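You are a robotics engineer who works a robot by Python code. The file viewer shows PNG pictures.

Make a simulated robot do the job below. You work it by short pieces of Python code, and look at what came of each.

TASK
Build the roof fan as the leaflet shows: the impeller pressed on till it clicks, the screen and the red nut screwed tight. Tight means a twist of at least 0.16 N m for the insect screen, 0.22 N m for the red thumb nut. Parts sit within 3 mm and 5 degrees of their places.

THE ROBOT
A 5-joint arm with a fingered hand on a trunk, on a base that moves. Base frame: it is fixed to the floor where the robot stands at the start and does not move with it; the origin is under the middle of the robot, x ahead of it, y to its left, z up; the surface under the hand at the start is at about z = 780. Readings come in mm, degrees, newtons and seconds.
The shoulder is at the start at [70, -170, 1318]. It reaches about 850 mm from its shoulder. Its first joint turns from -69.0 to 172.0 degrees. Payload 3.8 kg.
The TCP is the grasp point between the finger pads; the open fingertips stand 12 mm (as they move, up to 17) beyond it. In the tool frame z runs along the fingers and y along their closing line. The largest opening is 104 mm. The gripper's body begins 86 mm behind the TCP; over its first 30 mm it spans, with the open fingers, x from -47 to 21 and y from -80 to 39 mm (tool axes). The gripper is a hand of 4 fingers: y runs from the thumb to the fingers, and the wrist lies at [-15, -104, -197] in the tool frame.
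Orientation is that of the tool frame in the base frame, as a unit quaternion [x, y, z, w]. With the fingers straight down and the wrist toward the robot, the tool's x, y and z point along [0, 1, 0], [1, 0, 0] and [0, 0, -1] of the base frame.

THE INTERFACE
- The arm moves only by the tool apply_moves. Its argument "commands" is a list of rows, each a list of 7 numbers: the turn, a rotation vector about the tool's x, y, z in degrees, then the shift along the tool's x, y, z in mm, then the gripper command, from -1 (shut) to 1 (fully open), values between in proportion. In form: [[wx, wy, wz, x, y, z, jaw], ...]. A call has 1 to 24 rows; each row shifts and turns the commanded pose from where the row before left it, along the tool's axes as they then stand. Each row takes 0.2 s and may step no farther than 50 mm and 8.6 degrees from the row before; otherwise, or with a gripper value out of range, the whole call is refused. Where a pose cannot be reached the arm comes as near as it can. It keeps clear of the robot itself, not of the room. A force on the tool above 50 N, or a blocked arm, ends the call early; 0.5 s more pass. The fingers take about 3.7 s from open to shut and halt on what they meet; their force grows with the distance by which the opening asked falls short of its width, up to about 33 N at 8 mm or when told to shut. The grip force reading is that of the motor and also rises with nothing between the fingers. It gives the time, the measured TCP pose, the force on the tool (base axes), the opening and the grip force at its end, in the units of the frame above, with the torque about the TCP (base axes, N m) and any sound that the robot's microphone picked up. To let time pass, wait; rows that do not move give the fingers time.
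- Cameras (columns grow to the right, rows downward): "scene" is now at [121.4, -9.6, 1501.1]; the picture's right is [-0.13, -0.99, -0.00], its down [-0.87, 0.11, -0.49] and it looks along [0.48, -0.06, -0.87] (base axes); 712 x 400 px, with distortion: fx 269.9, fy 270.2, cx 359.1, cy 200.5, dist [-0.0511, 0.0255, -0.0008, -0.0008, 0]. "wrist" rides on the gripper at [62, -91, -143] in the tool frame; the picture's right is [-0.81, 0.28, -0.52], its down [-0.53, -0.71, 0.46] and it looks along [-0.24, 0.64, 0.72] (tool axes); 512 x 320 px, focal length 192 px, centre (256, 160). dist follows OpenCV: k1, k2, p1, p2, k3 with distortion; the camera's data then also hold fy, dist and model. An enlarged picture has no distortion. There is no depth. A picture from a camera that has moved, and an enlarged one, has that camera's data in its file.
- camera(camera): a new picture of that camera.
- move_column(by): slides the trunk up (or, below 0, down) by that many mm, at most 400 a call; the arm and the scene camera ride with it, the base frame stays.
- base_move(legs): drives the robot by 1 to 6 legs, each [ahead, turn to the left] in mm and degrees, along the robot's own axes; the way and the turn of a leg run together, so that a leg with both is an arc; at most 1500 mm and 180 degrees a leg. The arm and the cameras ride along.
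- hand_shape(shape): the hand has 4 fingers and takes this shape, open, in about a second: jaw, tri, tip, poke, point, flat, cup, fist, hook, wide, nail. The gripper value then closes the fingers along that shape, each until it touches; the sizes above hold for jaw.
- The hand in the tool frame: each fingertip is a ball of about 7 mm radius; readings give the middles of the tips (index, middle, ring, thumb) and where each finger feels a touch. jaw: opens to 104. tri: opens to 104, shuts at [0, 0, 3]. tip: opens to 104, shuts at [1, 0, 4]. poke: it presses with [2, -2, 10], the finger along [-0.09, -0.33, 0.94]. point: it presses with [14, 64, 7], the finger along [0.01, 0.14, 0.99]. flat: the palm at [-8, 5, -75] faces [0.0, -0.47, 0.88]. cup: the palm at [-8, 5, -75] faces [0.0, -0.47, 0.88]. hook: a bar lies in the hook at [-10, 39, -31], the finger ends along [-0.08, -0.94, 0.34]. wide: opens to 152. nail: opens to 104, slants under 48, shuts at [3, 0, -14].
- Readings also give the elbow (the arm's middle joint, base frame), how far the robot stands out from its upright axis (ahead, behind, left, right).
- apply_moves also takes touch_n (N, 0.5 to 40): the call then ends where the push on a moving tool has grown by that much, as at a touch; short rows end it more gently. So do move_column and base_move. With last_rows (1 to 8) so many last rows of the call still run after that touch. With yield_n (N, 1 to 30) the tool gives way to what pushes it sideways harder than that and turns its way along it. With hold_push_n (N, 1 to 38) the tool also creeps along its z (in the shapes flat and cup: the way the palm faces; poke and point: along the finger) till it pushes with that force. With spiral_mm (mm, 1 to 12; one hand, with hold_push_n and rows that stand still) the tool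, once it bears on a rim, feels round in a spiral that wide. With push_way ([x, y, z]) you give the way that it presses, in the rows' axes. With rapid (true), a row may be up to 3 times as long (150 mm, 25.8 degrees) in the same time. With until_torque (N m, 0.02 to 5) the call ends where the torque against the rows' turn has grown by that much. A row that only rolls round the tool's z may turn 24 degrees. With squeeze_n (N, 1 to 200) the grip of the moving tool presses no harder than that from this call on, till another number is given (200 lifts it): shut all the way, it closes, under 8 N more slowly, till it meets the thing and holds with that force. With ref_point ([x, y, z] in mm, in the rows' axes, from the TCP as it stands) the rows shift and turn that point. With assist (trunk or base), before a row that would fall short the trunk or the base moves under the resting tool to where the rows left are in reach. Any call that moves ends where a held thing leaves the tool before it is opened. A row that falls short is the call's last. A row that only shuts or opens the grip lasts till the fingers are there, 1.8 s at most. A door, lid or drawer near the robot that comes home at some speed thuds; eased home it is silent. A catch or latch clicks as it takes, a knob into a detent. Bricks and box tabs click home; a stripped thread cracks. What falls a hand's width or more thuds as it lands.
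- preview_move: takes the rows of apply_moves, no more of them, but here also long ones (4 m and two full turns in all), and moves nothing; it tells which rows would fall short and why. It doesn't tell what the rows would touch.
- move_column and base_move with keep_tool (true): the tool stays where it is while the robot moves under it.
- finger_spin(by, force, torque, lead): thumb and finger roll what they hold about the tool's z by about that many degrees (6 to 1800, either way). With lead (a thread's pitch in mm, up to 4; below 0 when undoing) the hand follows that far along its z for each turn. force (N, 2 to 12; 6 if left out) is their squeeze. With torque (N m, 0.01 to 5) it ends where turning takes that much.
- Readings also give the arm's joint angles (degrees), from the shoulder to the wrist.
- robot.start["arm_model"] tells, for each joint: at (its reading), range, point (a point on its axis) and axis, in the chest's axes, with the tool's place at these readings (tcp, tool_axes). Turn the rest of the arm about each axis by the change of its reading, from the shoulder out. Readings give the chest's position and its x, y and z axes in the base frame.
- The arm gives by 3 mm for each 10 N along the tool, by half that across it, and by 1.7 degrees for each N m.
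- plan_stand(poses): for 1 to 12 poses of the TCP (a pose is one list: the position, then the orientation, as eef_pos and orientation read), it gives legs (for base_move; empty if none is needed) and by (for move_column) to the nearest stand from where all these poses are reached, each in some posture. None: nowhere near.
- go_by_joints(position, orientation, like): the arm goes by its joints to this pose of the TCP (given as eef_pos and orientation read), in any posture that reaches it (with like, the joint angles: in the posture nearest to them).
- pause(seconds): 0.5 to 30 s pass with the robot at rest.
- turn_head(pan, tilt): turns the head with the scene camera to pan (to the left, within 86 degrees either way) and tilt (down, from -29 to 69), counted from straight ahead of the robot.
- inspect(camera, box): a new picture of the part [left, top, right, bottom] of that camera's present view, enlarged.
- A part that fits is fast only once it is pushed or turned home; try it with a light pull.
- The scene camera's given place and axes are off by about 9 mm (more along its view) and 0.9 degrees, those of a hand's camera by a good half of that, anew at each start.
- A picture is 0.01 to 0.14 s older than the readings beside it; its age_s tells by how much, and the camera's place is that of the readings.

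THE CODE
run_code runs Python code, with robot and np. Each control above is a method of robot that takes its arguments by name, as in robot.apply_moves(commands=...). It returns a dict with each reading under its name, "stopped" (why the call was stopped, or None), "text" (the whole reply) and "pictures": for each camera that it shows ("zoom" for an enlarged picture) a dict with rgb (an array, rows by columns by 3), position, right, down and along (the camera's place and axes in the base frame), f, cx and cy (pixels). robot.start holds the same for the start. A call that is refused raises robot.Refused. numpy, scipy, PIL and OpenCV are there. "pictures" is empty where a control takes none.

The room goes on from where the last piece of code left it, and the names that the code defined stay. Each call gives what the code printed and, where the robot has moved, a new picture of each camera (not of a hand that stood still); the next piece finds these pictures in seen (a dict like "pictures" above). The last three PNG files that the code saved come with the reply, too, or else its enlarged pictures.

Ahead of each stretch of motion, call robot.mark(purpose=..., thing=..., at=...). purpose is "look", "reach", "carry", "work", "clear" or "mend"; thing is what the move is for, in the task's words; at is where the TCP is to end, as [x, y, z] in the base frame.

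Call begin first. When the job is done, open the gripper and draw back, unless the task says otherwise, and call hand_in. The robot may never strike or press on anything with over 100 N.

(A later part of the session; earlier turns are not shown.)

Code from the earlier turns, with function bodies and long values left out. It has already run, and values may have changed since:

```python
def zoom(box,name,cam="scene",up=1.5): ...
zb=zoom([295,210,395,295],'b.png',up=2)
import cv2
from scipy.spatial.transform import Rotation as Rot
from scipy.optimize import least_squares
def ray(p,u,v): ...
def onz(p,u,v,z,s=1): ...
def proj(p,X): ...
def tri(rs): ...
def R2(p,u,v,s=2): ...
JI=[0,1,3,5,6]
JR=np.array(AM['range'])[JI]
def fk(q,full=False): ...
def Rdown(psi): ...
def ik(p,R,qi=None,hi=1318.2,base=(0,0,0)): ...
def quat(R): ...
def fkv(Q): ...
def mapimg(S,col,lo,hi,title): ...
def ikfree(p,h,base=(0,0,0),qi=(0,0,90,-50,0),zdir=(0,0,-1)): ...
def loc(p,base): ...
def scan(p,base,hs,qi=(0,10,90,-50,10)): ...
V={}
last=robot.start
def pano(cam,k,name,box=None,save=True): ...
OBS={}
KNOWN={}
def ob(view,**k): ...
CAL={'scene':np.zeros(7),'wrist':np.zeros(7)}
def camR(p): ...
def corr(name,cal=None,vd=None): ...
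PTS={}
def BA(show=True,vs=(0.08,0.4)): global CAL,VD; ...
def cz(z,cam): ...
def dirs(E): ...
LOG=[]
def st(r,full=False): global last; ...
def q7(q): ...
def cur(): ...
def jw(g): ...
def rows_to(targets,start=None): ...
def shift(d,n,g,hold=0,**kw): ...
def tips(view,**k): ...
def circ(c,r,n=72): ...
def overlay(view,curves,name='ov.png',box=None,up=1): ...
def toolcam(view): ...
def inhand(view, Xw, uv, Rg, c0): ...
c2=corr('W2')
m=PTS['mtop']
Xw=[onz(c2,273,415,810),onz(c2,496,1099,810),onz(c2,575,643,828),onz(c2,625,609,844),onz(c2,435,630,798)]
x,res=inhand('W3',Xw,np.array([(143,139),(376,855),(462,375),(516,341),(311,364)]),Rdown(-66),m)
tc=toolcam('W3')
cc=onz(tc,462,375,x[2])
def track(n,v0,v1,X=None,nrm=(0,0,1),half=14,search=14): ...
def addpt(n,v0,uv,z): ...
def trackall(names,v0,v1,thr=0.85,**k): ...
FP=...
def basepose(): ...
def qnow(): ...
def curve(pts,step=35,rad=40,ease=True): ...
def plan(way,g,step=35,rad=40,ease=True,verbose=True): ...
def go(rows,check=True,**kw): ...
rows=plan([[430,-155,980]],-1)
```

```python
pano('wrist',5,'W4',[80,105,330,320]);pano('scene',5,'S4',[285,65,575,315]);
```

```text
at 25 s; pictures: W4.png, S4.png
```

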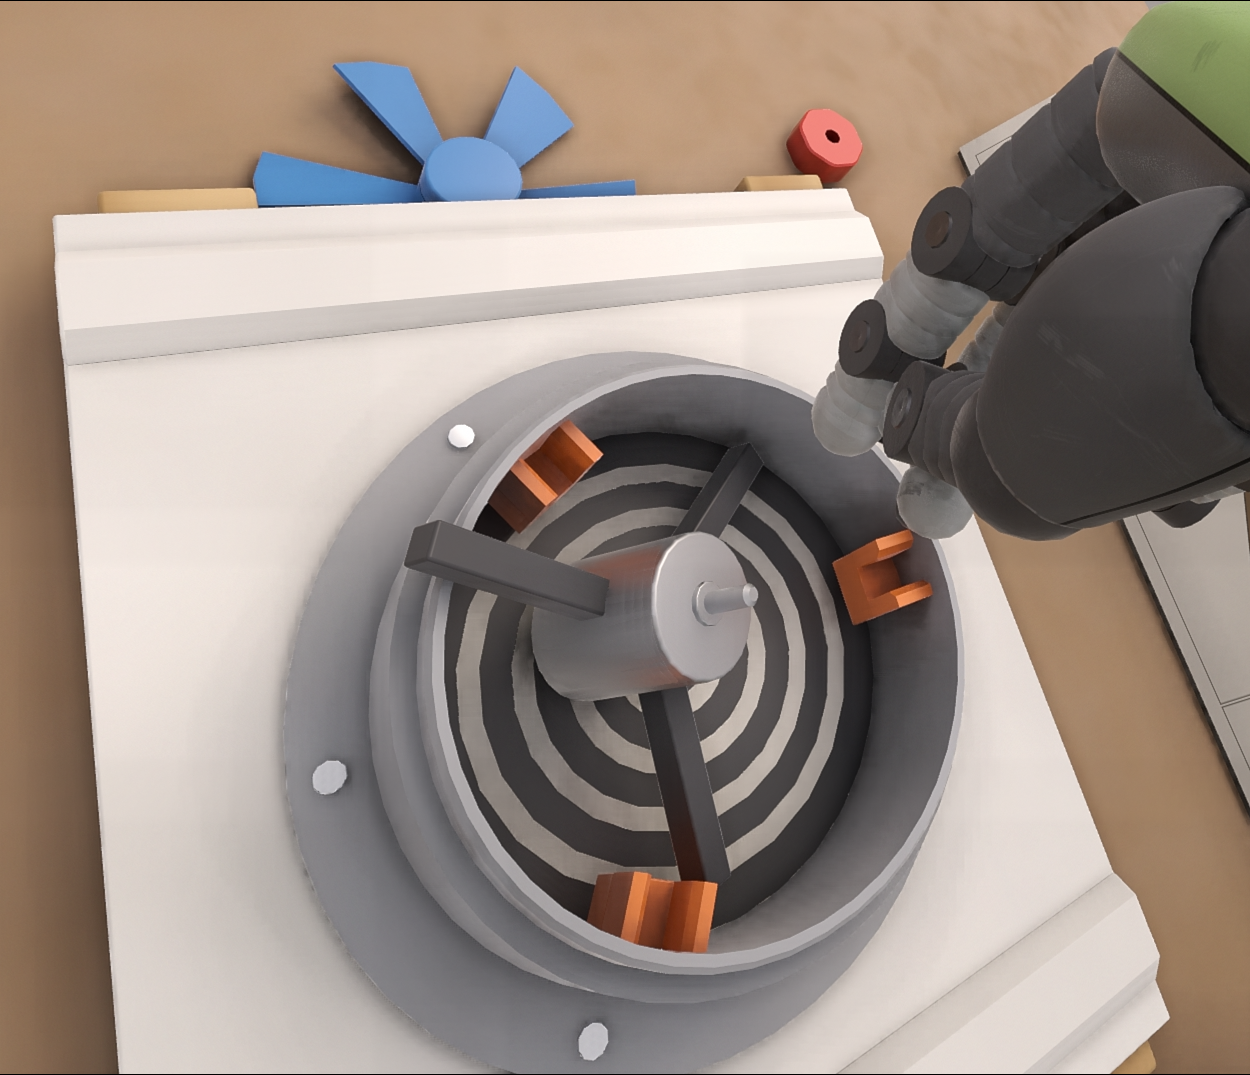

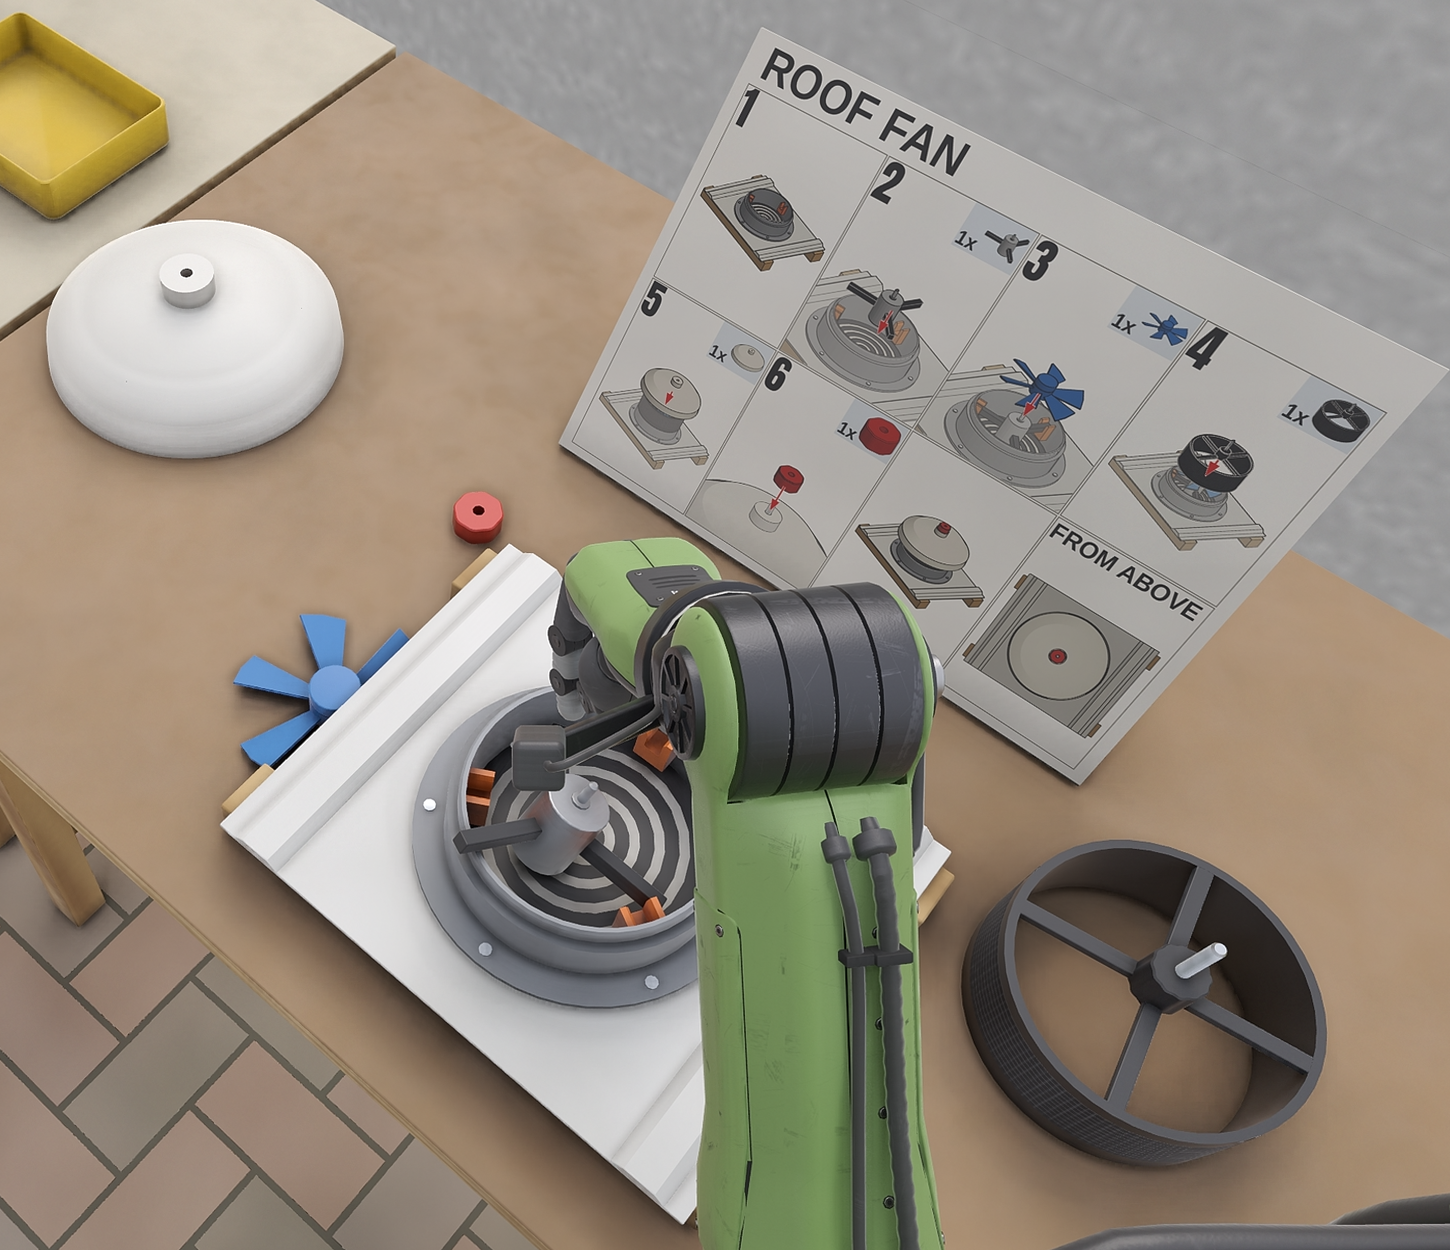

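```python
ob('S4',cap=(186,272),nut=(478,510),leafBL=(559,443),leafBR=(1080,782),leafTRi=(1386,410),leafMRi=(1214,606),leafX=(1058,516),red=(1057,656),stud=(1220,949),rv1=(652,982),rv2=(485,949),rv3=(429,804),shFL=(220,824),shFR=(684,1222),shBL=(510,544),shBR=(951,849),imp=(333,688),bl1=(234,681),bl2=(301,614),tabBL=(406,53))
ob('W4',nut=(832,136),rv1=(593,1041),rv2=(329,777),rv3=(461,436),shFL=(53,216),shBL=(847,188),shBR=(1169,1017),leafBL=(959,150),imp=(472,168),bl1=(333,65),bl2=(516,66))
ob('S0',imp=(681,939),bl1=(568,1013),bl2=(584,890),tabBL=(232,241))
KNOWN['tabBL']=(np.array([np.nan,np.nan,780]),3)
for n,a,b in[('d_shaft',(750,595),(594,784)),('d_top',(701,608),(579,800)),('d_arm',(437,538),(459,837)),('d_arm2',(722,877),(660,903))]: OBS[n]={'W4':a,'S4':b}
del OBS['d_arm2']
BA(show=list(FP)+['ring','stud','imp','bl1','bl2','d_shaft','d_top','d_arm','spkA','spkB','tabBL'],vs=(0.1,0.7))
```

```text
scene [  1.09   0.19  -0.52  -7.36  -6.23 -15.23  -0.03] sd [0.11 0.11 0.14 1.51 1.6  2.33 0.24]
wrist [-0.01  0.29  0.29 -0.92 -0.16 -2.98 -0.  ] sd [0.12 0.11 0.13 0.85 0.89 1.44 0.24]
S0 31 med 0.46 [-0.    0.01 -0.02 -0.02 -0.21  0.05] []
S0r 8 med 0.45 [-0.02 -0.01  0.04 -0.07 -0.02 -0.07] []
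S1 7 med 0.64 [0.   0.   0.01 0.04 0.02 0.06] [('arm2', 4.2)]
S2 17 med 0.43 [ 0.02 -0.   -0.03  0.05 -0.24  0.02] []
S3 19 med 0.31 [ 0.01 -0.01 -0.02 -0.02  0.01 -0.21] []
S4 23 med 1.22 [ 0.01  0.    0.02 -0.05  0.38  0.1 ] []
W0 13 med 0.75 [ 0.01 -0.01 -0.05 -0.13 -0.   -0.01] []
W0r 3 med 0.82 [ 0.   -0.02  0.01 -0.02  0.01  0.02] []
W1 12 med 0.52 [0.   0.   0.03 0.02 0.85 0.05] []
W2 8 med 0.3 [-0.07  0.03 -0.02  0.13 -0.62 -0.04] []
W3 5 med 0.51 [ 0.05  0.02  0.    0.01 -0.07 -0.06] []
W4 14 med 0.5 [ 0.   -0.02  0.03 -0.03 -0.17  0.  ] []
  stud [ 466.5 -303.1  898.5] [0.8 0.7 1.5]
  spkA [ 546.2 -300.6  844.4] [0.9 0.9 1.6]
  spkB [ 469.1 -384.2  843.5] [0.7 0.8 1.6]
  rv1 [311.5 -75.4 820.4] [1.1 0.9 2.9]
  rv2 [272.6  11.2 819.8] [1.2 1.  3.1]
  rv3 [328.2  88.3 820.2] [1.6 1.3 3.4]
  shFL [245.2 183.6 815.2] [1.5 1.6 2.4]
  shFR [ 210.6 -152.6  815.8] [1.1 1.1 3.9]
  shBL [522.9 156.2 815.1] [2.3 1.6 3. ]
  shBR [ 488.1 -181.   815.8] [1.5 1.  2.6]
  nut [545.7 194.4 797.8] [2.5 1.8 3.1]
  cap [562.  467.1 854.7] [4.1 4.1 5.2]
  leafBL [643.7 186.  782.9] [3.1 1.9 3.4]
  ring [367.3   1.3 815.5] [3.6 1.  9.3]
  imp [360.4 183.2 819.7] [1.8 1.8 3. ]
  bl1 [334.3 246.6 797.4] [1.8 1.9 2.8]
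  bl2 [401.5 242.5 798.6] [2. 2. 3.]
  tabBL [956.9 545.  779.6] [5.  3.9 3. ]
  d_shaft [368.2   6.9 879.2] [3.6 1.  6.8]
  d_top [355.5   9.2 875.8] [3.7 1.  7.9]
  d_arm [302.2  51.5 866.2] [1.8 1.5 5.4]
at 25 s; pictures: none, as the robot has not moved
```

```python
from scipy.ndimage import map_coordinates,gaussian_filter
def edgefit(fn,x0,views,searches=(6,4,2.5),prior=None,cams=None,thr=3,ret=False):
    # fn(x,view)-> list of polylines (n x 3)
    x=np.array(x0,float);G={v:gaussian_filter(V[v]['rgb'].astype(float),(0.8,0.8,0)) for v in views};cs=cams or {v:corr(v) for v in views}
    for sr in searches:
        data={}
        for v in views:
            U=[proj(cs[v],X) for X in fn(x,v)];Nn=[]
            for u in U: t=np.gradient(u,axis=0);t/=np.linalg.norm(t,axis=1)[:,None];Nn.append(t[:,::-1]*[1,-1])
            U=np.vstack(U);Nn=np.vstack(Nn);s=np.arange(-sr,sr+0.01,0.25);P=U[:,None]+s[None,:,None]*Nn[:,None]-0.5
            pr=np.stack([map_coordinates(G[v][...,k],[P[...,1],P[...,0]],order=3,prefilter=False,mode='nearest') for k in range(3)],-1)
            g=np.linalg.norm(np.gradient(pr,axis=1),axis=2)*4;j=g.argmax(1);ok=(j>0)&(j<len(s)-1)&(g.max(1)>thr)
            data[v]=(U+s[j][:,None]*Nn,Nn,ok)
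        def f(y):
            r=[(((np.vstack([proj(cs[v],X) for X in fn(y,v)])-data[v][0])*data[v][1]).sum(1))[data[v][2]] for v in views]
            if prior is not None: r.append((y-x0)/np.array(prior))
            return np.concatenate(r)
        s_=least_squares(f,x,loss='soft_l1',f_scale=0.5);x=s_.x
    print('edgefit',x,'n',len(s_.fun),'med',np.median(np.abs(s_.fun)).round(2));return x
def arc(c,r,a0,a1,n=40): a=np.radians(np.linspace(a0,a1,n));return np.array(c)+np.c_[r*np.cos(a),r*np.sin(a),0*a]
def fitcirc(view,uvs,z):
    P=np.array([onz(corr(view) if isinstance(view,str) else view,u,v,z) for u,v in uvs]);s=least_squares(lambda x:np.linalg.norm(P[:,:2]-x[:2],axis=1)-x[2],[*P[:,:2].mean(0),30]);return s.x
print('rivet centre',PTS['rv1']+PTS['rv3']-PTS['rv2'])
for z in(855,860,865): print(z,fitcirc('W4',[(700,375),(958,660),(700,954),(444,660),(560,424),(870,880)],z),fitcirc(cz(zb,'scene'),[(705,89),(980,350),(705,606),(430,350)],z) if 0 else fitcirc(cz(zb,'scene'),np.array([(705,89),(980,350),(705,606),(430,350)])/2,z))
# spider model: origin at centre of motor top, arm along +x
def spX(x,P): return Rot.from_rotvec(np.radians([x[3],x[4],0])).apply(Rot.from_euler('z',x[5],degrees=True).apply(P))+x[:3]
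def rz(a,P): return Rot.from_euler('z',a,degrees=True).apply(P)
MP=np.array([[0,0,16],[0,0,0],[73,4.5,-18],[73,-4.5,-18],rz(-120,[73,4.5,-18]),rz(-120,[73,-4.5,-18])])
UV=np.array([(750,595),(701,608),(433,556),(440,520),(750,444),(765,462)])
s=least_squares(lambda x:np.r_[(proj(corr('W4'),spX(x,MP))-UV).ravel(),(proj(corr('S4'),spX(x,MP[:1]))-[594,784]).ravel()],[360,10,866,10,15,150]);xs=s.x;print(xs,s.fun)
def line(a,b,n=14): return np.linspace(a,b,n)
def spmodel(x):
    L=[circ([0,0,0],20),circ([0,0,-48],20),circ([0,0,16],2.5,12)]
    for a in(0,120,240): L.append(rz(a,np.vstack([line([20,y,z],[73,y,z]) for y in(-4.5,4.5) for z in(-18,-30)])))
    return [spX(x,P) for P in L]
overlay('W4',spmodel(xs),box=[380,340,1000,1000],up=1.6);overlay('S4',spmodel(xs),'ov2.png',box=[430,690,730,960],up=3)
print(spX(xs,[0,0,1])-xs[:3],[P[:,2].min() for P in spmodel(xs)])
```

```text
rivet centre [367.06   1.65 820.9 ]
855 [373.02   1.57  78.07] [371.65   0.93  76.09]
860 [370.58   1.56  76.62] [369.76   0.91  75.52]
865 [368.15   1.55  75.18] [367.86   0.89  74.94]
[361.13  10.03 865.63  12.67  22.64 148.43] [-1.21  1.76  2.9  -3.04 -2.15  0.98  1.64 -0.77  0.67 -0.6  -1.39  1.37 -0.3   1.15]
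[ 0.38 -0.21  0.9 ] [np.float64(856.8843759383326), np.float64(813.7194187538516), np.float64(878.9596311954737), np.float64(847.3143351445008), np.float64(822.0881758123413), np.float64(819.9105900861967)]
at 25 s; pictures: ov.png, ov2.png
```

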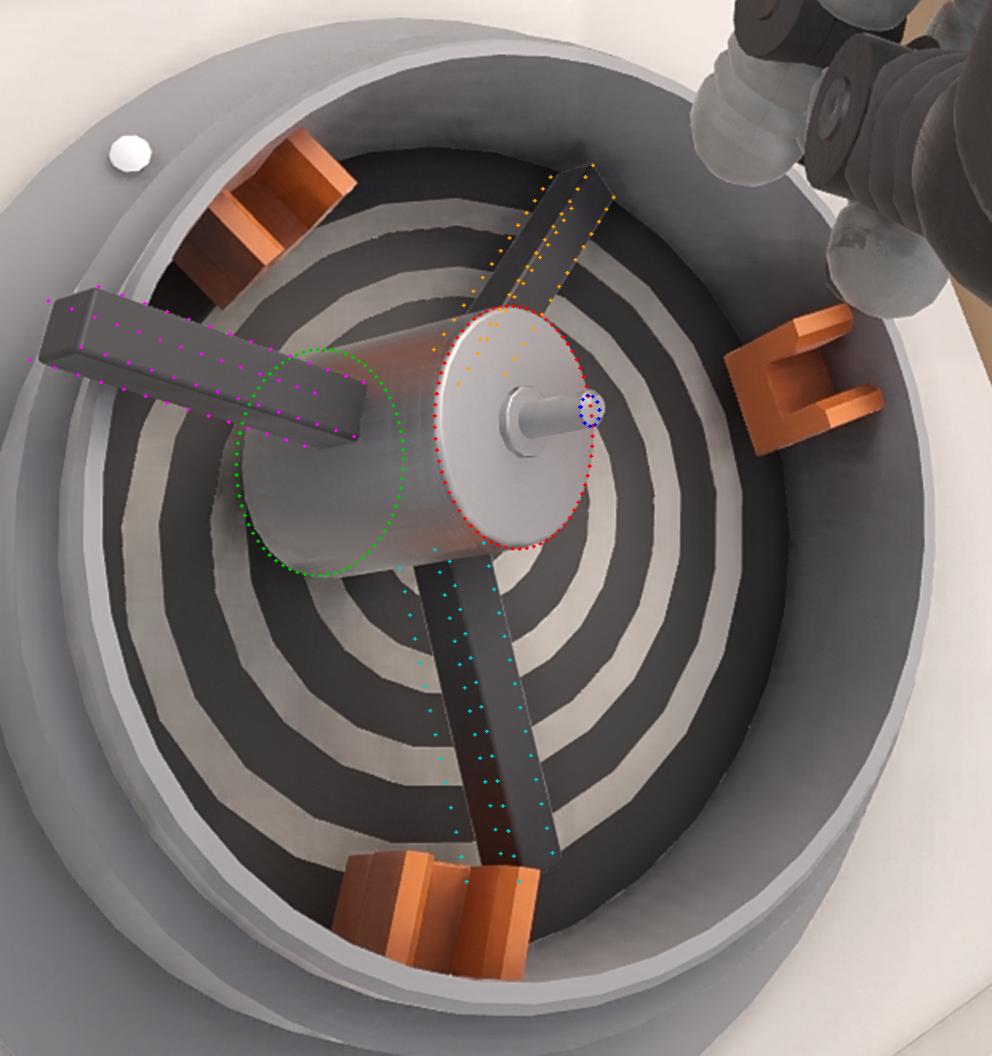

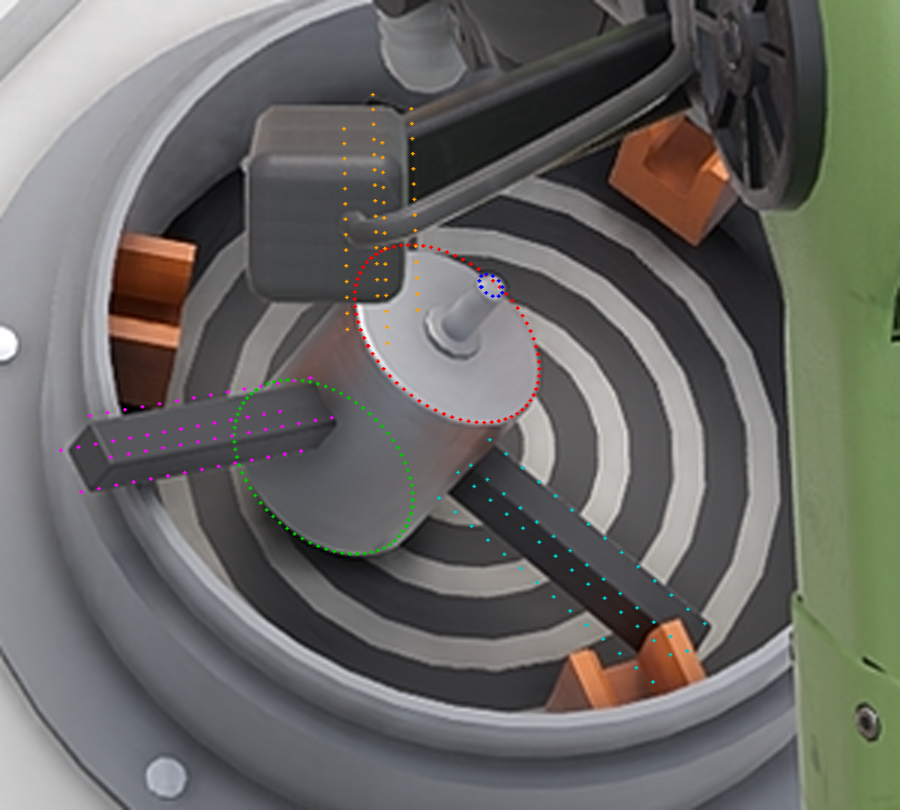

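```python
import os
print([f for f in sorted(os.listdir('.')) if 'zoom' not in f])
for l in LOG[4:]: print(l['clock'],l['finger_gap'],l['gripper_force'],l.get('fingertips'),l.get('touch'))
print(last['pictures'].keys())
```

```text
['.link', '.mark', '.new', '.shown', 'S0.png', 'S0r.png', 'S1.png', 'S4.png', 'W0.png', 'W0r.png', 'W1.png', 'W2.png', 'W3.png', 'W4.png', 'b.png', 'c.png', 'i.png', 'l1.png', 'l2.png', 'l3.png', 'leaf.png', 'map.png', 'now.json', 'ov.png', 'ov2.png', 'pics', 'printed.txt', 's.png', 'w1.png', 'w2.png']
10.4 51.7 0.1 [[8.8, 32.8, 3.8], [-9.2, 33.4, 3.3], [-25.7, -6.6, -54.9], [0.5, -35.0, 2.9]] None
12.4 31.8 15.5 [[8.6, 20.4, 4.4], [-9.0, 21.5, 2.7], [-26.0, -6.8, -62.6], [-0.3, -27.1, 3.1]] [[7.5, 16.8, 3.5], [-7.6, 17.3, 2.1], None, [-1.2, -20.7, 2.7]]
14.8 29.4 21.8 [[8.6, 20.4, 4.4], [-9.7, 22.0, 4.1], [-25.1, -4.0, -65.8], [0.8, -25.3, 2.9]] [[5.7, 17.7, 4.1], [-8.7, 18.0, 4.1], None, [-1.4, -20.2, 3.2]]
18.5 28.9 22.3 [[8.6, 20.4, 4.4], [-9.7, 22.0, 4.1], [-25.1, -4.0, -65.8], [-0.8, -25.3, 3.4]] [[6.1, 17.0, 4.1], [-8.8, 18.4, 4.0], None, [-2.4, -20.9, 3.5]]
25.4 0.2 22.0 [[9.9, 1.4, 2.5], [-9.9, -6.0, -2.0], [-24.5, -6.2, -60.9], [1.6, 8.1, -1.9]] None
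dict_keys([])
at 25 s; pictures: none, as the robot has not moved
```

```python
FAN=np.array([367.3,1.3])
Rs=Rot.from_rotvec(np.radians([xs[3],xs[4],0])).as_matrix()@Rot.from_euler('z',xs[5],degrees=True).as_matrix()
axs=Rs[:,2];pg=xs[:3]-5*axs
b,h=basepose();print(b,h,pg,dirs([PTS['rv1'],PTS['rv2'],PTS['rv3'],*(2*np.r_[FAN,820]-PTS[n] for n in('rv1','rv2','rv3'))]))
def Rw(q,base): return Rot.from_euler('z',base[2],degrees=True).as_matrix()@fk(q)[1]
for th in(20,30,42.8,50,55,60,65,70,75,80):
    print('th',th);bb=(b[0],b[1],th);qa=(-15,15,95,-40,50);qb=(-15,10,95,-40,10)
    for hh in range(1480,1200,-40):
        q,_,e,el=ikfree(pg,hh,bb,qa,-axs)
        if e<0.3: qa=q
        yl=Rs.T@Rw(q,bb)[:,1];need=(114.2+np.degrees(np.arctan2(yl[1],yl[0]))+20)%120-20
        q2,psi2,e2,el2=ikfree([*FAN,865],hh,bb,qb)
        if e2<0.3: qb=q2
        print('  ',hh,q.round(),round(e,1),'need psi',round(need,1),'| place',q2.round(),round(e2,1),round(psi2,1))
```

```text
(-63.1, -159.9, np.float64(42.77513472389175)) 1363.4 [359.22  11.1  861.14] (array([367.3,   1.3, 820. ]), [(-126.0, 94.9), (174.0, 95.2), (114.2, 95.3), (54.0, 94.9), (-6.0, 95.2), (-65.8, 95.3)])
th 20
   1480 [  7. -14.  70. -57.  11.] 0.0 need psi 99.5 | place [  0. -16.  76. -43. -27.] 0.0 42.4
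   1440 [  5. -15.  80. -65.   9.] 0.0 need psi -18.7 | place [ -2. -18.  86. -51. -30.] 0.0 44.3
   1400 [  5. -16.  88. -73.   7.] 0.0 need psi -16.8 | place [ -2. -19.  95. -60. -33.] 0.0 46.6
   1360 [  5. -17.  96. -80.   5.] 0.0 need psi -14.9 | place [ -1. -21. 102. -69. -36.] 0.0 49.4
   1320 [  6. -19. 102. -88.   4.] 0.0 need psi -12.8 | place [  0. -22. 108. -78. -38.] 0.0 52.5
   1280 [  8. -20. 108. -95.   2.] 0.0 need psi -10.7 | place [  3. -23. 113. -87. -40.] 1.0 55.6
   1240 [  11.  -21.  113. -102.    1.] 0.0 need psi -8.7 | place [  8. -23. 117. -96. -40.] 7.0 57.4
th 30
   1480 [  4.  -7.  77. -60.  27.] 0.0 need psi 93.5 | place [ -3.  -8.  83. -43. -14.] 0.0 40.8
   1440 [  2.  -7.  87. -68.  25.] 0.0 need psi 94.4 | place [ -5.  -9.  92. -51. -15.] 0.0 41.7
   1400 [  2.  -8.  95. -76.  24.] 0.0 need psi 95.4 | place [ -5. -10. 101. -60. -17.] 0.0 42.8
   1360 [  2.  -9. 102. -83.  23.] 0.0 need psi 96.5 | place [ -5. -11. 108. -68. -18.] 0.0 44.1
   1320 [  4.  -9. 109. -91.  22.] 0.0 need psi 97.7 | place [ -3. -12. 115. -76. -20.] 0.0 45.6
   1280 [  6. -10. 114. -99.  22.] 0.0 need psi 98.8 | place [ -0. -13. 120. -85. -21.] 0.0 47.2
   1240 [   9.  -10.  119. -106.   21.] 0.0 need psi 99.9 | place [  3. -13. 125. -94. -22.] 0.0 48.8
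th 42.8
   1480 [ -1.   3.  84. -66.  50.] 0.0 need psi 83.2 | place [ -9.   2.  89. -43.   4.] 0.0 40.1
   1440 [ -2.   3.  93. -74.  50.] 0.0 need psi 82.6 | place [-10.   3.  99. -51.   4.] 0.0 39.9
   1400 [ -2.   3. 101. -82.  51.] 0.0 need psi 82.1 | place [-11.   3. 107. -59.   5.] 0.0 39.6
   1360 [ -1.   3. 108. -91.  51.] 0.0 need psi 81.4 | place [-10.   3. 115. -67.   5.] 0.0 39.3
   1320 [  1.   4. 115. -99.  52.] 0.0 need psi 80.8 | place [ -9.   3. 121. -76.   6.] 0.0 38.9
   1280 [   4.    4.  120. -108.   52.] 0.0 need psi 80.2 | place [ -6.   4. 128. -85.   6.] 0.0 38.4
   1240 [   7.    4.  125. -115.   51.] 3.2 need psi 81.7 | place [ -2.   4. 133. -94.   6.] 0.0 37.9
th 50
   1480 [ -3.   8.  86. -72.  66.] 0.0 need psi 73.5 | place [-13.   9.  92. -42.  14.] 0.0 40.6
   1440 [ -4.   8.  95. -81.  68.] 0.0 need psi 71.0 | place [-15.  10. 101. -50.  16.] 0.0 39.7
   1400 [ -3.   9. 103. -91.  70.] 0.0 need psi 68.3 | place [-15.  11. 110. -59.  18.] 0.0 38.7
   1360 [  -1.   10.  109. -101.   72.] 0.0 need psi 65.4 | place [-15.  12. 118. -67.  20.] 0.0 37.4
   1320 [   2.   10.  115. -111.   74.] 0.0 need psi 62.4 | place [-14.  13. 125. -76.  21.] 0.0 35.8
   1280 [   3.   11.  121. -115.   70.] 6.2 need psi 67.6 | place [-11.  14. 131. -85.  23.] 0.0 33.9
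   1240 [   2.   11.  129. -115.   62.] 19.3 need psi 77.8 | place [ -7.  15. 137. -95.  24.] 0.0 31.8
th 55
   1480 [ -3.  11.  86. -81.  83.] 0.0 need psi 58.8 | place [-17.  13.  93. -41.  21.] 0.0 41.4
   1440 [ -0.  11.  92. -95.  91.] 0.0 need psi 48.2 | place [-18.  15. 103. -49.  24.] 0.0 40.2
   1400 [   2.   11.   97. -108.   97.] 2.0 need psi 40.6 | place [-19.  17. 112. -58.  27.] 0.0 38.6
   1360 [   3.   12.  104. -115.   96.] 4.5 need psi 41.5 | place [-19.  19. 119. -66.  30.] 0.0 36.5
   1320 [   0.   14.  115. -115.   86.] 9.9 need psi 54.8 | place [-18.  20. 127. -75.  33.] 0.0 33.9
   1280 [  -1.   15.  124. -115.   78.] 19.1 need psi 66.2 | place [-15.  22. 133. -85.  36.] 0.0 30.7
   1240 [  -2.   16.  132. -115.   71.] 30.8 need psi 75.9 | place [-11.  22. 139. -96.  38.] 0.0 27.2
th 60
   1480 [ -3.  13.  85. -87.  96.] 9.1 need psi 48.7 | place [-20.  18.  95. -40.  29.] 0.0 42.8
   1440 [ -4.  14.  94. -96.  97.] 12.6 need psi 47.9 | place [-22.  20. 104. -48.  32.] 0.0 41.3
   1400 [  -3.   15.  102. -105.   98.] 16.1 need psi 46.6 | place [-24.  23. 113. -56.  36.] 0.0 39.2
   1360 [  -2.   16.  108. -114.   99.] 19.4 need psi 44.9 | place [-24.  26. 121. -65.  41.] 0.0 36.3
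   1320 [  -4.   17.  118. -115.   92.] 24.1 need psi 54.8 | place [-23.  28. 128. -75.  46.] 0.0 32.3
   1280 [  -5.   19.  127. -115.   85.] 32.0 need psi 65.3 | place [-20.  29. 135. -86.  50.] 0.0 27.2
   1240 [  -6.   21.  135. -115.   79.] 42.4 need psi 74.5 | place [-15.  30. 140. -99.  53.] 0.0 21.6
th 65
   1480 [-10.  17.  90. -81.  96.] 20.0 need psi 57.8 | place [-25.  23.  96. -38.  36.] 0.0 45.2
   1440 [-11.  18.  99. -90.  97.] 24.5 need psi 57.1 | place [-27.  26. 105. -45.  40.] 0.0 43.5
   1400 [-10.  19. 107. -99.  98.] 29.1 need psi 55.4 | place [-29.  29. 114. -54.  46.] 0.0 41.1
   1360 [  -9.   20.  113. -109.  100.] 33.6 need psi 52.9 | place [-30.  33. 122. -63.  52.] 0.0 37.3
   1320 [  -8.   21.  120. -115.   98.] 38.1 need psi 55.2 | place [-29.  36. 130. -74.  59.] 0.0 31.3
   1280 [ -10.   23.  129. -115.   93.] 44.9 need psi 64.9 | place [-25.  37. 136. -88.  65.] 0.0 23.0
   1240 [ -11.   26.  137. -115.   88.] 54.0 need psi 73.7 | place [ -19.   37.  142. -103.   69.] 0.0 13.9
th 70
   1480 [-20.  21.  95. -68.  94.] 28.1 need psi 72.7 | place [-29.  27.  96. -34.  42.] 0.0 48.8
   1440 [-22.  24. 105. -74.  95.] 33.4 need psi 74.8 | place [-33.  32. 105. -41.  47.] 0.0 47.6
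   1400 [-25.  26. 113. -79.  96.] 39.1 need psi 76.6 | place [-36.  37. 114. -48.  54.] 0.0 45.7
   1360 [-51.  62. 110. -10.  91.] 21.2 need psi 20.2 | place [-38.  43. 122. -57.  63.] 0.0 42.0
   1320 [-54.  75. 118. -22. 110.] 0.0 need psi 10.1 | place [-37.  46. 130. -71.  73.] 0.0 32.9
   1280 [-63.  98. 130. -46. 154.] 12.0 need psi -14.8 | place [-30.  44. 137. -92.  82.] 0.0 16.1
   1240 [-61.  99. 138. -58. 154.] 36.6 need psi -15.3 | place [ -20.   40.  141. -113.   87.] 0.0 0.3
th 75
   1480 [-33.  29.  96. -40.  90.] 29.4 need psi 99.4 | place [-35.  32.  95. -29.  47.] 0.0 54.4
   1440 [-42.  39. 101. -24.  87.] 28.8 need psi -1.9 | place [-39.  38. 105. -34.  53.] 0.0 55.0
   1400 [-49.  52. 104. -12.  89.] 18.2 need psi 13.7 | place [-44.  47. 113. -37.  60.] 0.0 57.5
   1360 [-54.  64. 111. -18. 104.] 0.0 need psi 9.8 | place [-56.  71. 113. -16.  61.] 0.0 86.8
   1320 [-66.  91. 125. -43. 154.] 0.2 need psi -18.5 | place [-66.  99. 101.  23.  41.] 9.2 140.2
   1280 [-66.  94. 132. -55. 159.] 26.8 need psi 99.2 | place [-66. 105.  96.  38.  38.] 35.6 151.7
   1240 [-65.  95. 140. -68. 160.] 49.6 need psi 98.5 | place [-61.  92. 144. -82. 132.] 13.3 27.9
th 80
   1480 [-40.  36.  91. -19.  89.] 21.1 need psi -3.7 | place [-40.  37.  94. -21.  49.] 0.0 62.6
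   1440 [-47.  45.  96. -11.  90.] 13.6 need psi 8.0 | place [-46.  45. 102. -22.  54.] 0.0 67.7
   1400 [-53.  55. 104. -16. 102.] 0.0 need psi 6.5 | place [-54.  59. 106. -13.  56.] 0.0 84.0
   1360 [-60.  70. 117. -36. 133.] 0.0 need psi -12.9 | place [-65.  84. 101.  15.  44.] 0.0 126.4
   1320 [-66.  83. 125. -49. 153.] 16.4 need psi 98.1 | place [-66.  91.  96.  28.  40.] 27.9 138.6
   1280 [-66.  85. 134. -62. 158.] 40.5 need psi 95.6 | place [-66.  97.  91.  43.  38.] 53.2 149.1
   1240 [-66.  88. 142. -75. 162.] 61.0 need psi 94.1 | place [-66. 102.  85.  58.  36.] 74.7 158.4
at 25 s; pictures: none, as the robot has not moved
```

```python
robot.mark(purpose='mend',thing='motor spider',at=[359,11,861])
st(robot.base_move(legs=[[0,12.4]]));st(robot.move_column(by=60))
CMD=cur()
pano('wrist',5,'W5',[80,105,330,320]);pano('scene',5,'S5',[340,70,610,340]);
```

```text
t 27.0 p [308.2, 102.8, 980.3] psi 54.7 tilt [-0.1  0.1] F [0.4, -0.3, -0.3] M [0.0, -0.01, -0.02] gap 0.2 gf 2.7 h [-63.1, -160.0, 1363.4] q [ -2.8   0.1 131.7 -91.7   0.5] stop None
     fingertips: [[11.7, 4.1, 5.6], [-10.3, -5.0, -2.0], [-25.1, -6.9, -61.7], [1.4, 3.2, -2.2]]
t 28.3 p [307.2, 101.5, 1039.2] psi 54.7 tilt [-0.1  0. ] F [1.6, 1.2, 0.9] M [0.0, -0.04, 0.0] gap 0.3 gf 2.8 h [-63.5, -160.2, 1423.1] q [ -2.9   0.2 131.6 -91.6   0.5] stop None
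     fingertips: [[10.6, 0.4, 2.7], [-11.8, 2.7, 2.1], [-25.3, -3.2, -64.8], [-1.4, 2.4, -2.0]]
at 28 s; pictures: scene, wrist, W5.png, S5.png
```

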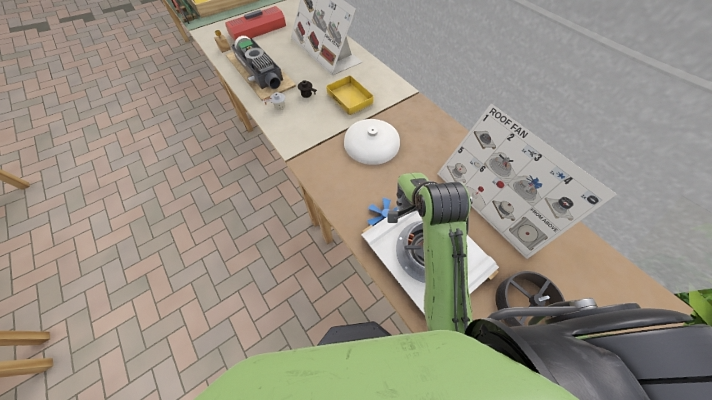

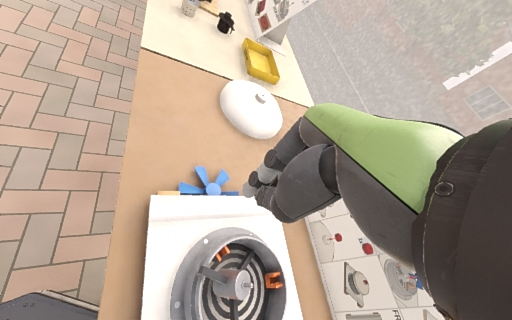

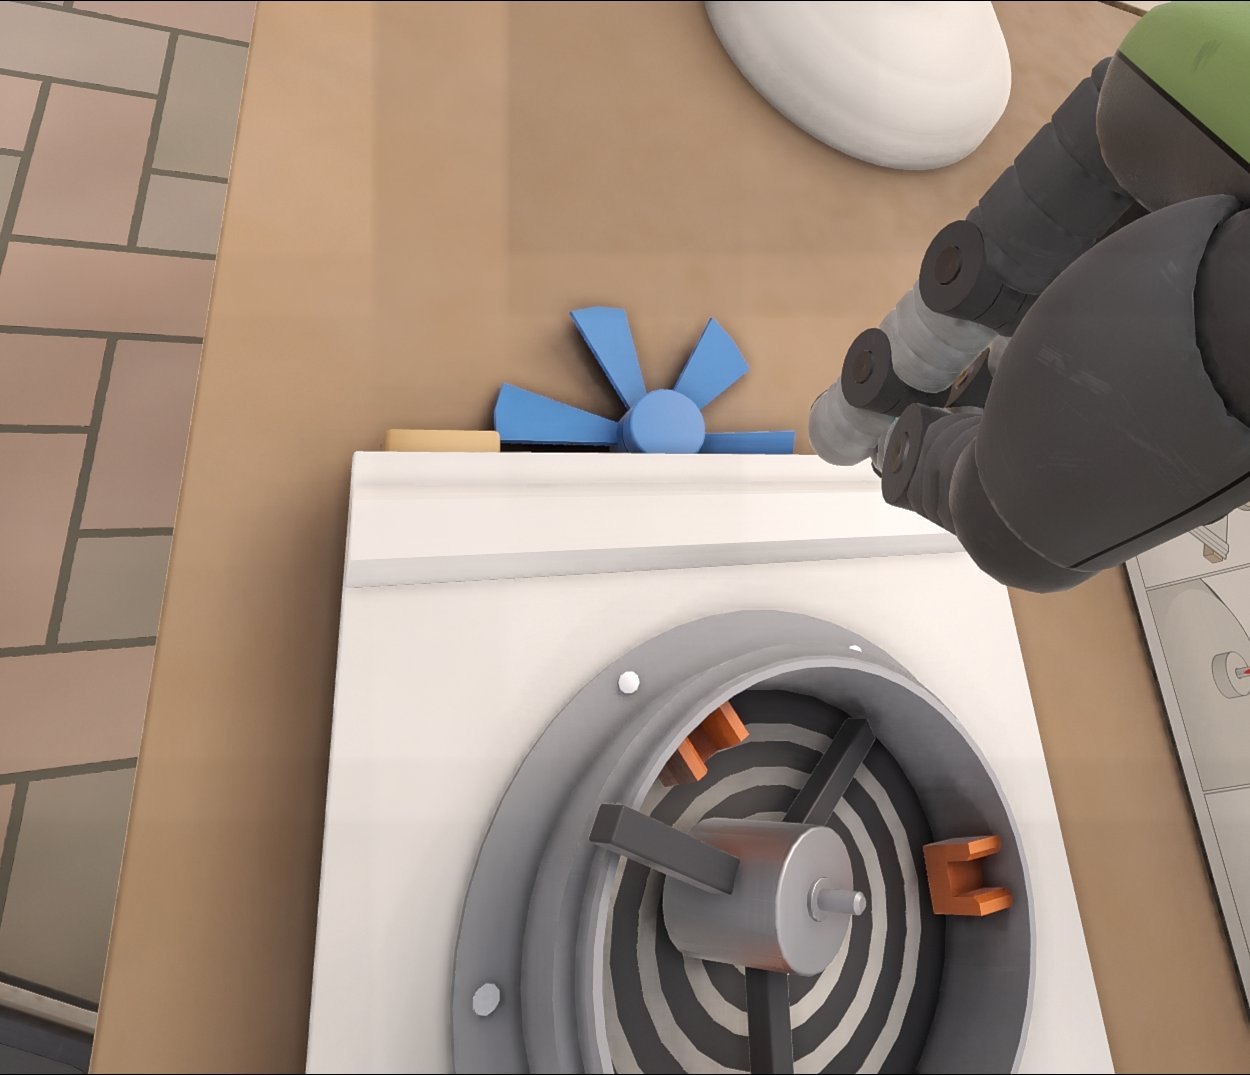

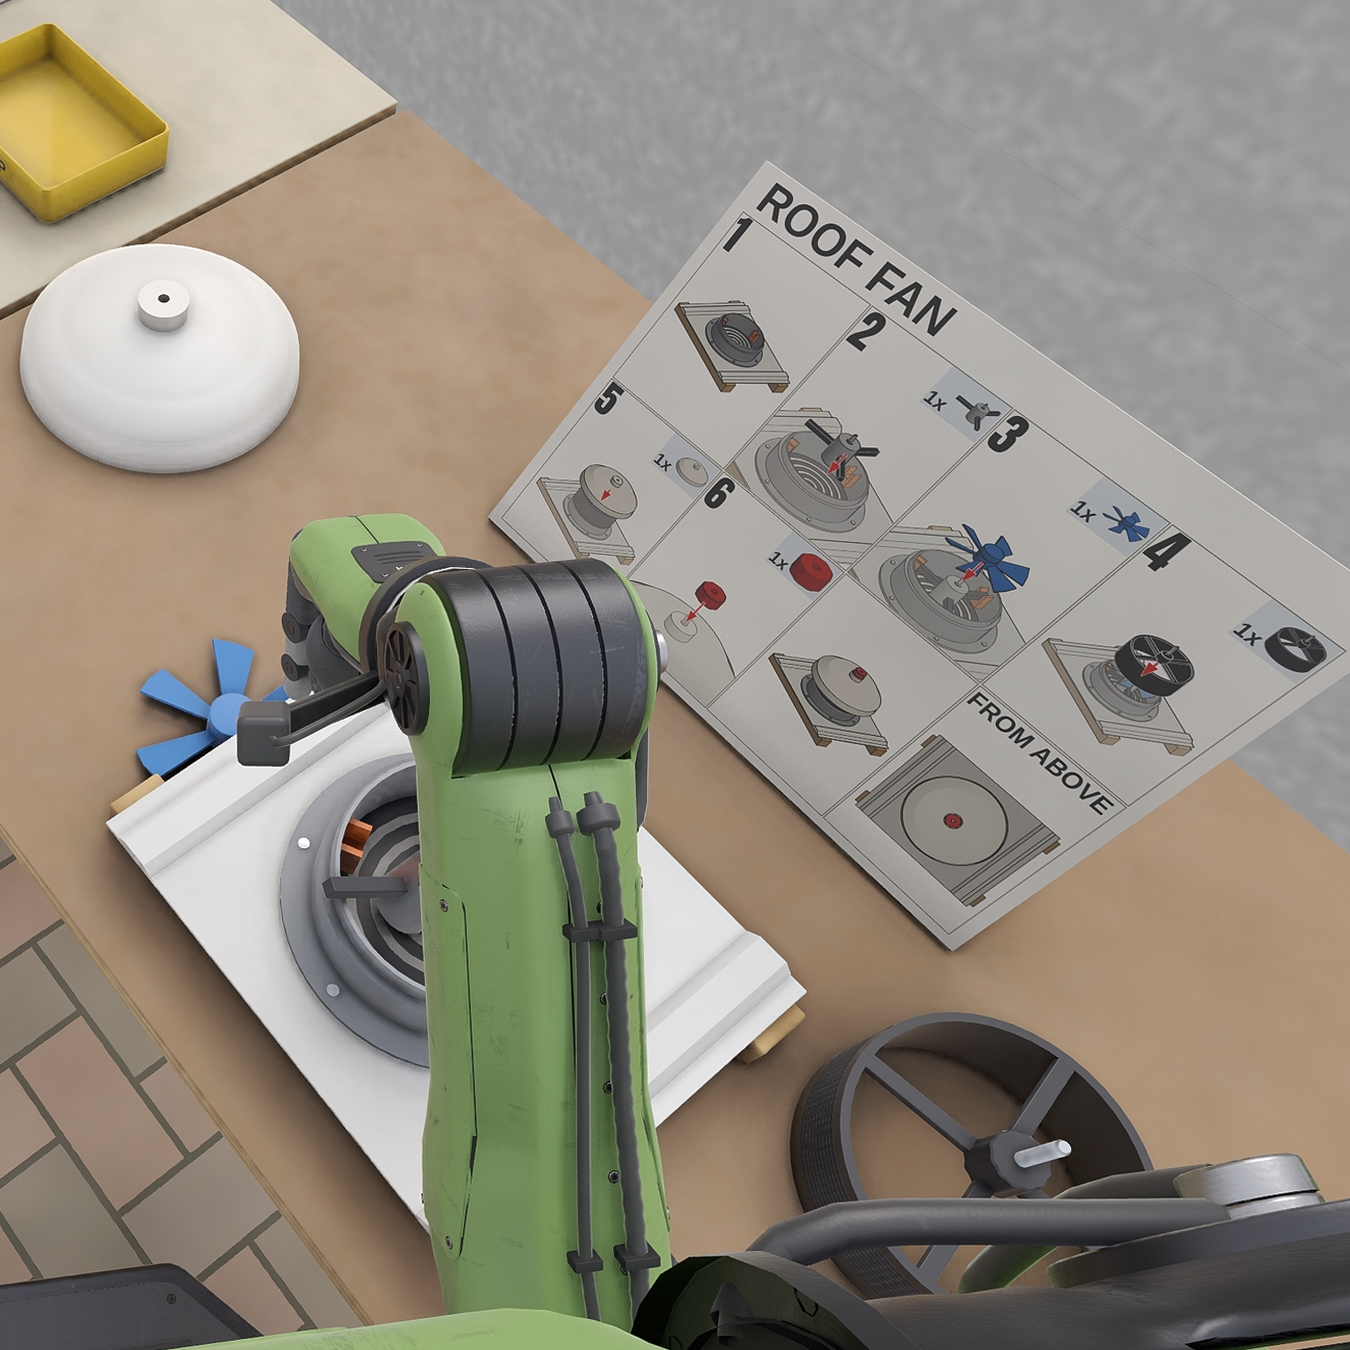

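```python
ob('W5',rv2=(486,999),rv3=(629,682),shFL=(353,452),bl1=(570,312),bl2=(711,318),imp=(667,424),d_shaft=(860,903),slA=(923,847),slB=(934,914),slC=(946,862),slD=(950,894))
ob('W4',slA=(833,563),slB=(853,624),slC=(858,567),slD=(868,597))
for n in('d_top','d_arm'): del OBS[n]
OBS['imp']={'W5':(667,424),'W4':(472,166),'S0':(681,936)}
trackall(['cap','leafBL','leafBR','rv2','rv3','shFL','shBR','stud','bl1','bl2'],'S4','S5',thr=0.8);trackall(['leafX','red','leafTRi','leafMRi'],'S4','S5',nrm=(-0.87,0.09,0.5),thr=0.75)
BA(show=['rv1','rv2','rv3','imp','d_shaft','slA','slB','slC','slD','shFL','shBL'],vs=(0.1,0.7))
MP=np.array([[0,0,17],[0,0,0],[73,4,-18],[73,-4,-18],rz(-120,[73,4,-18]),rz(-120,[73,-4,-18])])
UV5=np.array([(860,903),(817,900),(613,842),(623,808),(866,719),(877,736)])
s=least_squares(lambda x:np.r_[(proj(corr('W4'),spX(x,MP))-UV).ravel(),(proj(corr('W5'),spX(x,MP))-UV5).ravel(),(proj(corr('S4'),spX(x,MP[:1]))-[594,784]).ravel()],xs);xs=s.x;print(xs,s.fun)
Rs=Rot.from_rotvec(np.radians([xs[3],xs[4],0])).as_matrix()@Rot.from_euler('z',xs[5],degrees=True).as_matrix();axs=Rs[:,2];pg=xs[:3]-5*axs
b,h=basepose()
def fkw(q):
    b,h=basepose();Rb=Rot.from_euler('z',b[2],degrees=True).as_matrix();p,R=fk(q);return Rb@p+[b[0],b[1],h],Rb@R
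def ikw(p,R,qi,w=(100,100,100),wp=3):
    def f(q):
        a,B=fkw(q);return np.r_[wp*(a-p),np.array(w)*Rot.from_matrix(R.T@B).as_rotvec()]
    s=least_squares(f,np.clip(qi,JR[:,0]+1.1,JR[:,1]-1.1),bounds=(JR[:,0]+1,JR[:,1]-1));a,B=fkw(s.x)
    return s.x,a-p,np.degrees(Rot.from_matrix(R.T@B).as_rotvec())
qP,psiP,e,el=ikfree([*FAN,868],h,b,(-18,15,103,-49,24));print(qP,psiP)
Rg=Rs@Rot.from_euler('z',-234.1,degrees=True).as_matrix()@Rdown(psiP)
for back in(0,20,45,70): print(back,ikw(pg+back*axs,Rg,[1,11,95,-103,95]),ikw(pg+[0,0,back],Rg,[1,11,95,-103,95]))
print(pg,Rg)
```

```text
S4 -> S5 10 ['cap', 'leafBL', 'leafBR', 'rv2', 'rv3', 'shFL', 'shBR', 'stud', 'bl1', 'bl2']
S4 -> S5 3 ['leafX', 'red', 'leafMRi']
scene [  1.     0.27  -0.5   -8.13  -7.76 -14.7    0.  ] sd [0.1  0.1  0.12 1.26 1.42 2.1  0.23]
wrist [-0.04  0.37  0.33 -1.25 -0.18 -2.62  0.02] sd [0.11 0.1  0.12 0.83 0.86 1.41 0.23]
S0 31 med 0.47 [-0.    0.01 -0.03 -0.03 -0.19  0.05] []
S0r 8 med 0.5 [-0.01 -0.01  0.03 -0.08 -0.01 -0.06] []
S1 7 med 0.67 [0.01 0.   0.02 0.01 0.03 0.07] [('arm2', 4.1)]
S2 17 med 0.45 [ 0.01 -0.   -0.04  0.11 -0.2  -0.1 ] []
S3 19 med 0.39 [ 0.01 -0.01 -0.03 -0.06 -0.04 -0.16] []
S4 20 med 0.88 [0.   0.   0.03 0.06 0.25 0.17] []
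S5 13 med 0.86 [-0.02  0.01  0.01 -0.09  0.08 -0.02] []
W0 13 med 0.79 [ 0.01 -0.01 -0.07 -0.16  0.05 -0.04] [('spkB', 3.1)]
W0r 3 med 0.88 [-0.02 -0.02  0.02 -0.03  0.04 -0.  ] []
W1 12 med 0.48 [ 0.   -0.    0.02 -0.04  0.84  0.04] []
W2 8 med 0.29 [-0.07  0.02 -0.02  0.22 -0.67 -0.06] []
W3 5 med 0.52 [ 0.06  0.01  0.   -0.   -0.07 -0.06] []
W4 16 med 0.36 [ 0.   -0.02  0.    0.28  0.01  0.24] []
W5 11 med 0.48 [ 0.01  0.03  0.06 -0.31 -0.2  -0.15] []
  rv1 [312.  -75.5 820.4] [1.  0.8 2.8]
  rv2 [273.2  11.  820. ] [1.  0.8 2.4]
  rv3 [328.8  87.9 820.4] [1.3 1.  2.8]
  shFL [246.1 183.8 814.3] [1.3 1.2 2.2]
  shBL [523.2 155.7 815.1] [2.2 1.3 2.9]
  imp [361.3 182.9 820.6] [1.6 1.5 2.8]
  d_shaft [366.9   6.6 882.8] [1.5 0.8 2.5]
  slA [426.7   5.8 831.5] [2.4 0.8 3.7]
  slB [422.6 -14.9 834.4] [2.4 0.9 3.8]
  slC [425.2   1.  846.7] [2.3 0.8 3.5]
  slD [424.6  -9.  845.5] [2.4 0.9 3.7]
[361.23   9.58 866.48  12.84  22.66 148.58] [ 2.56  1.97  3.4  -2.44 -2.44  0.2   0.15  2.33  1.46 -0.42 -2.02 -0.63  0.23  1.87 -1.49 -1.54 -0.38 -2.95  0.32 -0.77  0.77  0.35 -2.96  0.67  1.27  0.54]
[-18.8   15.85 107.26 -53.54  25.47] 39.418741763519584
0 (array([   2.19,   11.14,   92.4 , -103.5 ,   97.45]), array([-0.01,  0.01, -0.  ]), array([-0.4 ,  0.02, -0.  ])) (array([   2.19,   11.14,   92.4 , -103.5 ,   97.45]), array([-0.01,  0.01, -0.  ]), array([-0.4 ,  0.02, -0.  ]))
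20 (array([   2.46,   12.34,   95.41, -106.89,   97.19]), array([-0.03,  0.04, -0.01]), array([-1.57,  0.06, -0.  ])) (array([   2.26,   11.53,   96.31, -107.52,   97.37]), array([-0.02,  0.02, -0.01]), array([-0.78,  0.03, -0.01]))
45 (array([   3.07,   13.91,   98.79, -111.07,   96.75]), array([-0.07,  0.09, -0.02]), array([-3.09,  0.05,  0.03])) (array([   2.68,   12.02,  100.83, -112.49,   97.2 ]), array([-0.03,  0.03, -0.01]), array([-1.25,  0.05, -0.  ]))
70 (array([   3.02,   15.66,  102.92, -114.  ,   96.42]), array([-0.08,  0.14, -0.15]), array([-4.67,  1.12, -0.8 ])) (array([   0.94,   12.82,  107.91, -114.  ,   97.43]), array([ 0.  ,  0.06, -0.31]), array([-1.59,  3.17, -2.43]))
[359.32  10.66 861.98] [[ 0.7   0.61 -0.38]
 [ 0.71 -0.67  0.22]
 [-0.13 -0.42 -0.9 ]]
at 28 s; pictures: none, as the robot has not moved
```

```python
def ease(n):
    w=np.ones(n)
    if n>4: w[:2]=[0.4,0.75];w[-2:]=[0.65,0.3]
    return np.cumsum(w)/w.sum()
def run(T,check=True,**kw):
    global CMD
    rows=rows_to(T,CMD);assert len(rows)<=24,len(rows)
    if check:
        t=robot.preview_move(commands=rows)['text'];assert 'every row is in reach' in t,t
    r=st(robot.apply_moves(commands=rows,**kw))
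    CMD=(np.array(T[-1][0],float),T[-1][1]) if not r['stopped'] and 'hold_push_n' not in kw else cur()
    print('   off cmd',(cur()[0]-CMD[0]).round(1),np.degrees(Rot.from_matrix(cur()[1]@CMD[1].T).as_rotvec()).round(1))
    return r
qa=ikw(*CMD,qnow())[0];print(qa,qnow())
qb,e1,e2=ikw(pg+20*axs+[0,0,22],Rg,[1,11,95,-103,95]);print(qb,e1,e2)
T=[]
for t in ease(18):
    p,R=fkw(qa+(qb-qa)*t);T.append((p,R,jw(min(64,10+80*t))));print(p.round(),(p+R@[0,45,5]).round(),(p+R@[62,-91,-143]).round())
print(np.abs(np.linalg.norm(np.array(rows_to(T,CMD))[:,:3],axis=1)).max())
run(T)
pano('wrist',5,'W6',[110,70,330,320]);
```

```text
[ -2.86  -0.06 131.49 -91.66   0.29] [ -2.9   0.2 131.6 -91.6   0.5]
[   2.78   12.81   99.43 -111.28   97.03] [-0.05  0.05 -0.01] [-2.02  0.06  0.  ]
[ 307.  100. 1035.] [ 334.  136. 1029.] [ 207.   66. 1181.]
[ 307.   98. 1027.] [ 336.  132. 1019.] [ 213.   72. 1178.]
[ 308.   95. 1016.] [ 339.  126. 1006.] [ 221.   79. 1173.]
[ 309.   92. 1006.] [343. 120. 993.] [ 230.   86. 1168.]
[311.  88. 996.] [346. 112. 981.] [ 241.   92. 1162.]
[313.  84. 986.] [350. 104. 970.] [ 252.   98. 1156.]
[316.  79. 977.] [354.  96. 958.] [ 264.  103. 1149.]
[319.  74. 968.] [358.  86. 948.] [ 277.  107. 1141.]
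[323.  69. 960.] [362.  76. 938.] [ 290.  109. 1133.]
[327.  63. 951.] [366.  66. 928.] [ 304.  111. 1124.]
[332.  57. 943.] [370.  54. 919.] [ 318.  111. 1115.]
[337.  50. 935.] [374.  43. 911.] [ 333.  110. 1105.]
[342.  42. 928.] [378.  30. 903.] [ 347.  108. 1096.]
[348.  34. 921.] [382.  17. 896.] [ 362.  104. 1087.]
[354.  25. 914.] [386.   4. 890.] [ 377.   99. 1077.]
[361.  16. 908.] [390. -10. 884.] [ 391.   92. 1068.]
[365.   9. 904.] [392. -19. 881.] [ 401.   87. 1063.]
[367.   6. 902.] [393. -23. 880.] [ 405.   84. 1060.]
6.856267590920677
t 32.9 p [367.7, 6.2, 902.4] psi -47.6 tilt [-20.4  11.2] F [0.3, 0.7, 0.2] M [-0.02, 0.04, 0.01] gap 63.3 gf 0.2 h [-63.5, -160.2, 1423.1] q [   2.7   13.    99.6 -111.2   97.1] stop None
     fingertips: [[9.2, 38.7, 4.8], [-9.2, 38.3, 3.7], [-25.1, -6.6, -55.9], [0.0, -40.4, 2.7]]
     joints allow a turn about the tool's z of: [0.0, 0.0]
   off cmd [ 0.8 -0.2  0.5] [ 0.1 -0.2 -0.1]
at 33 s; pictures: scene, wrist, W6.png
```

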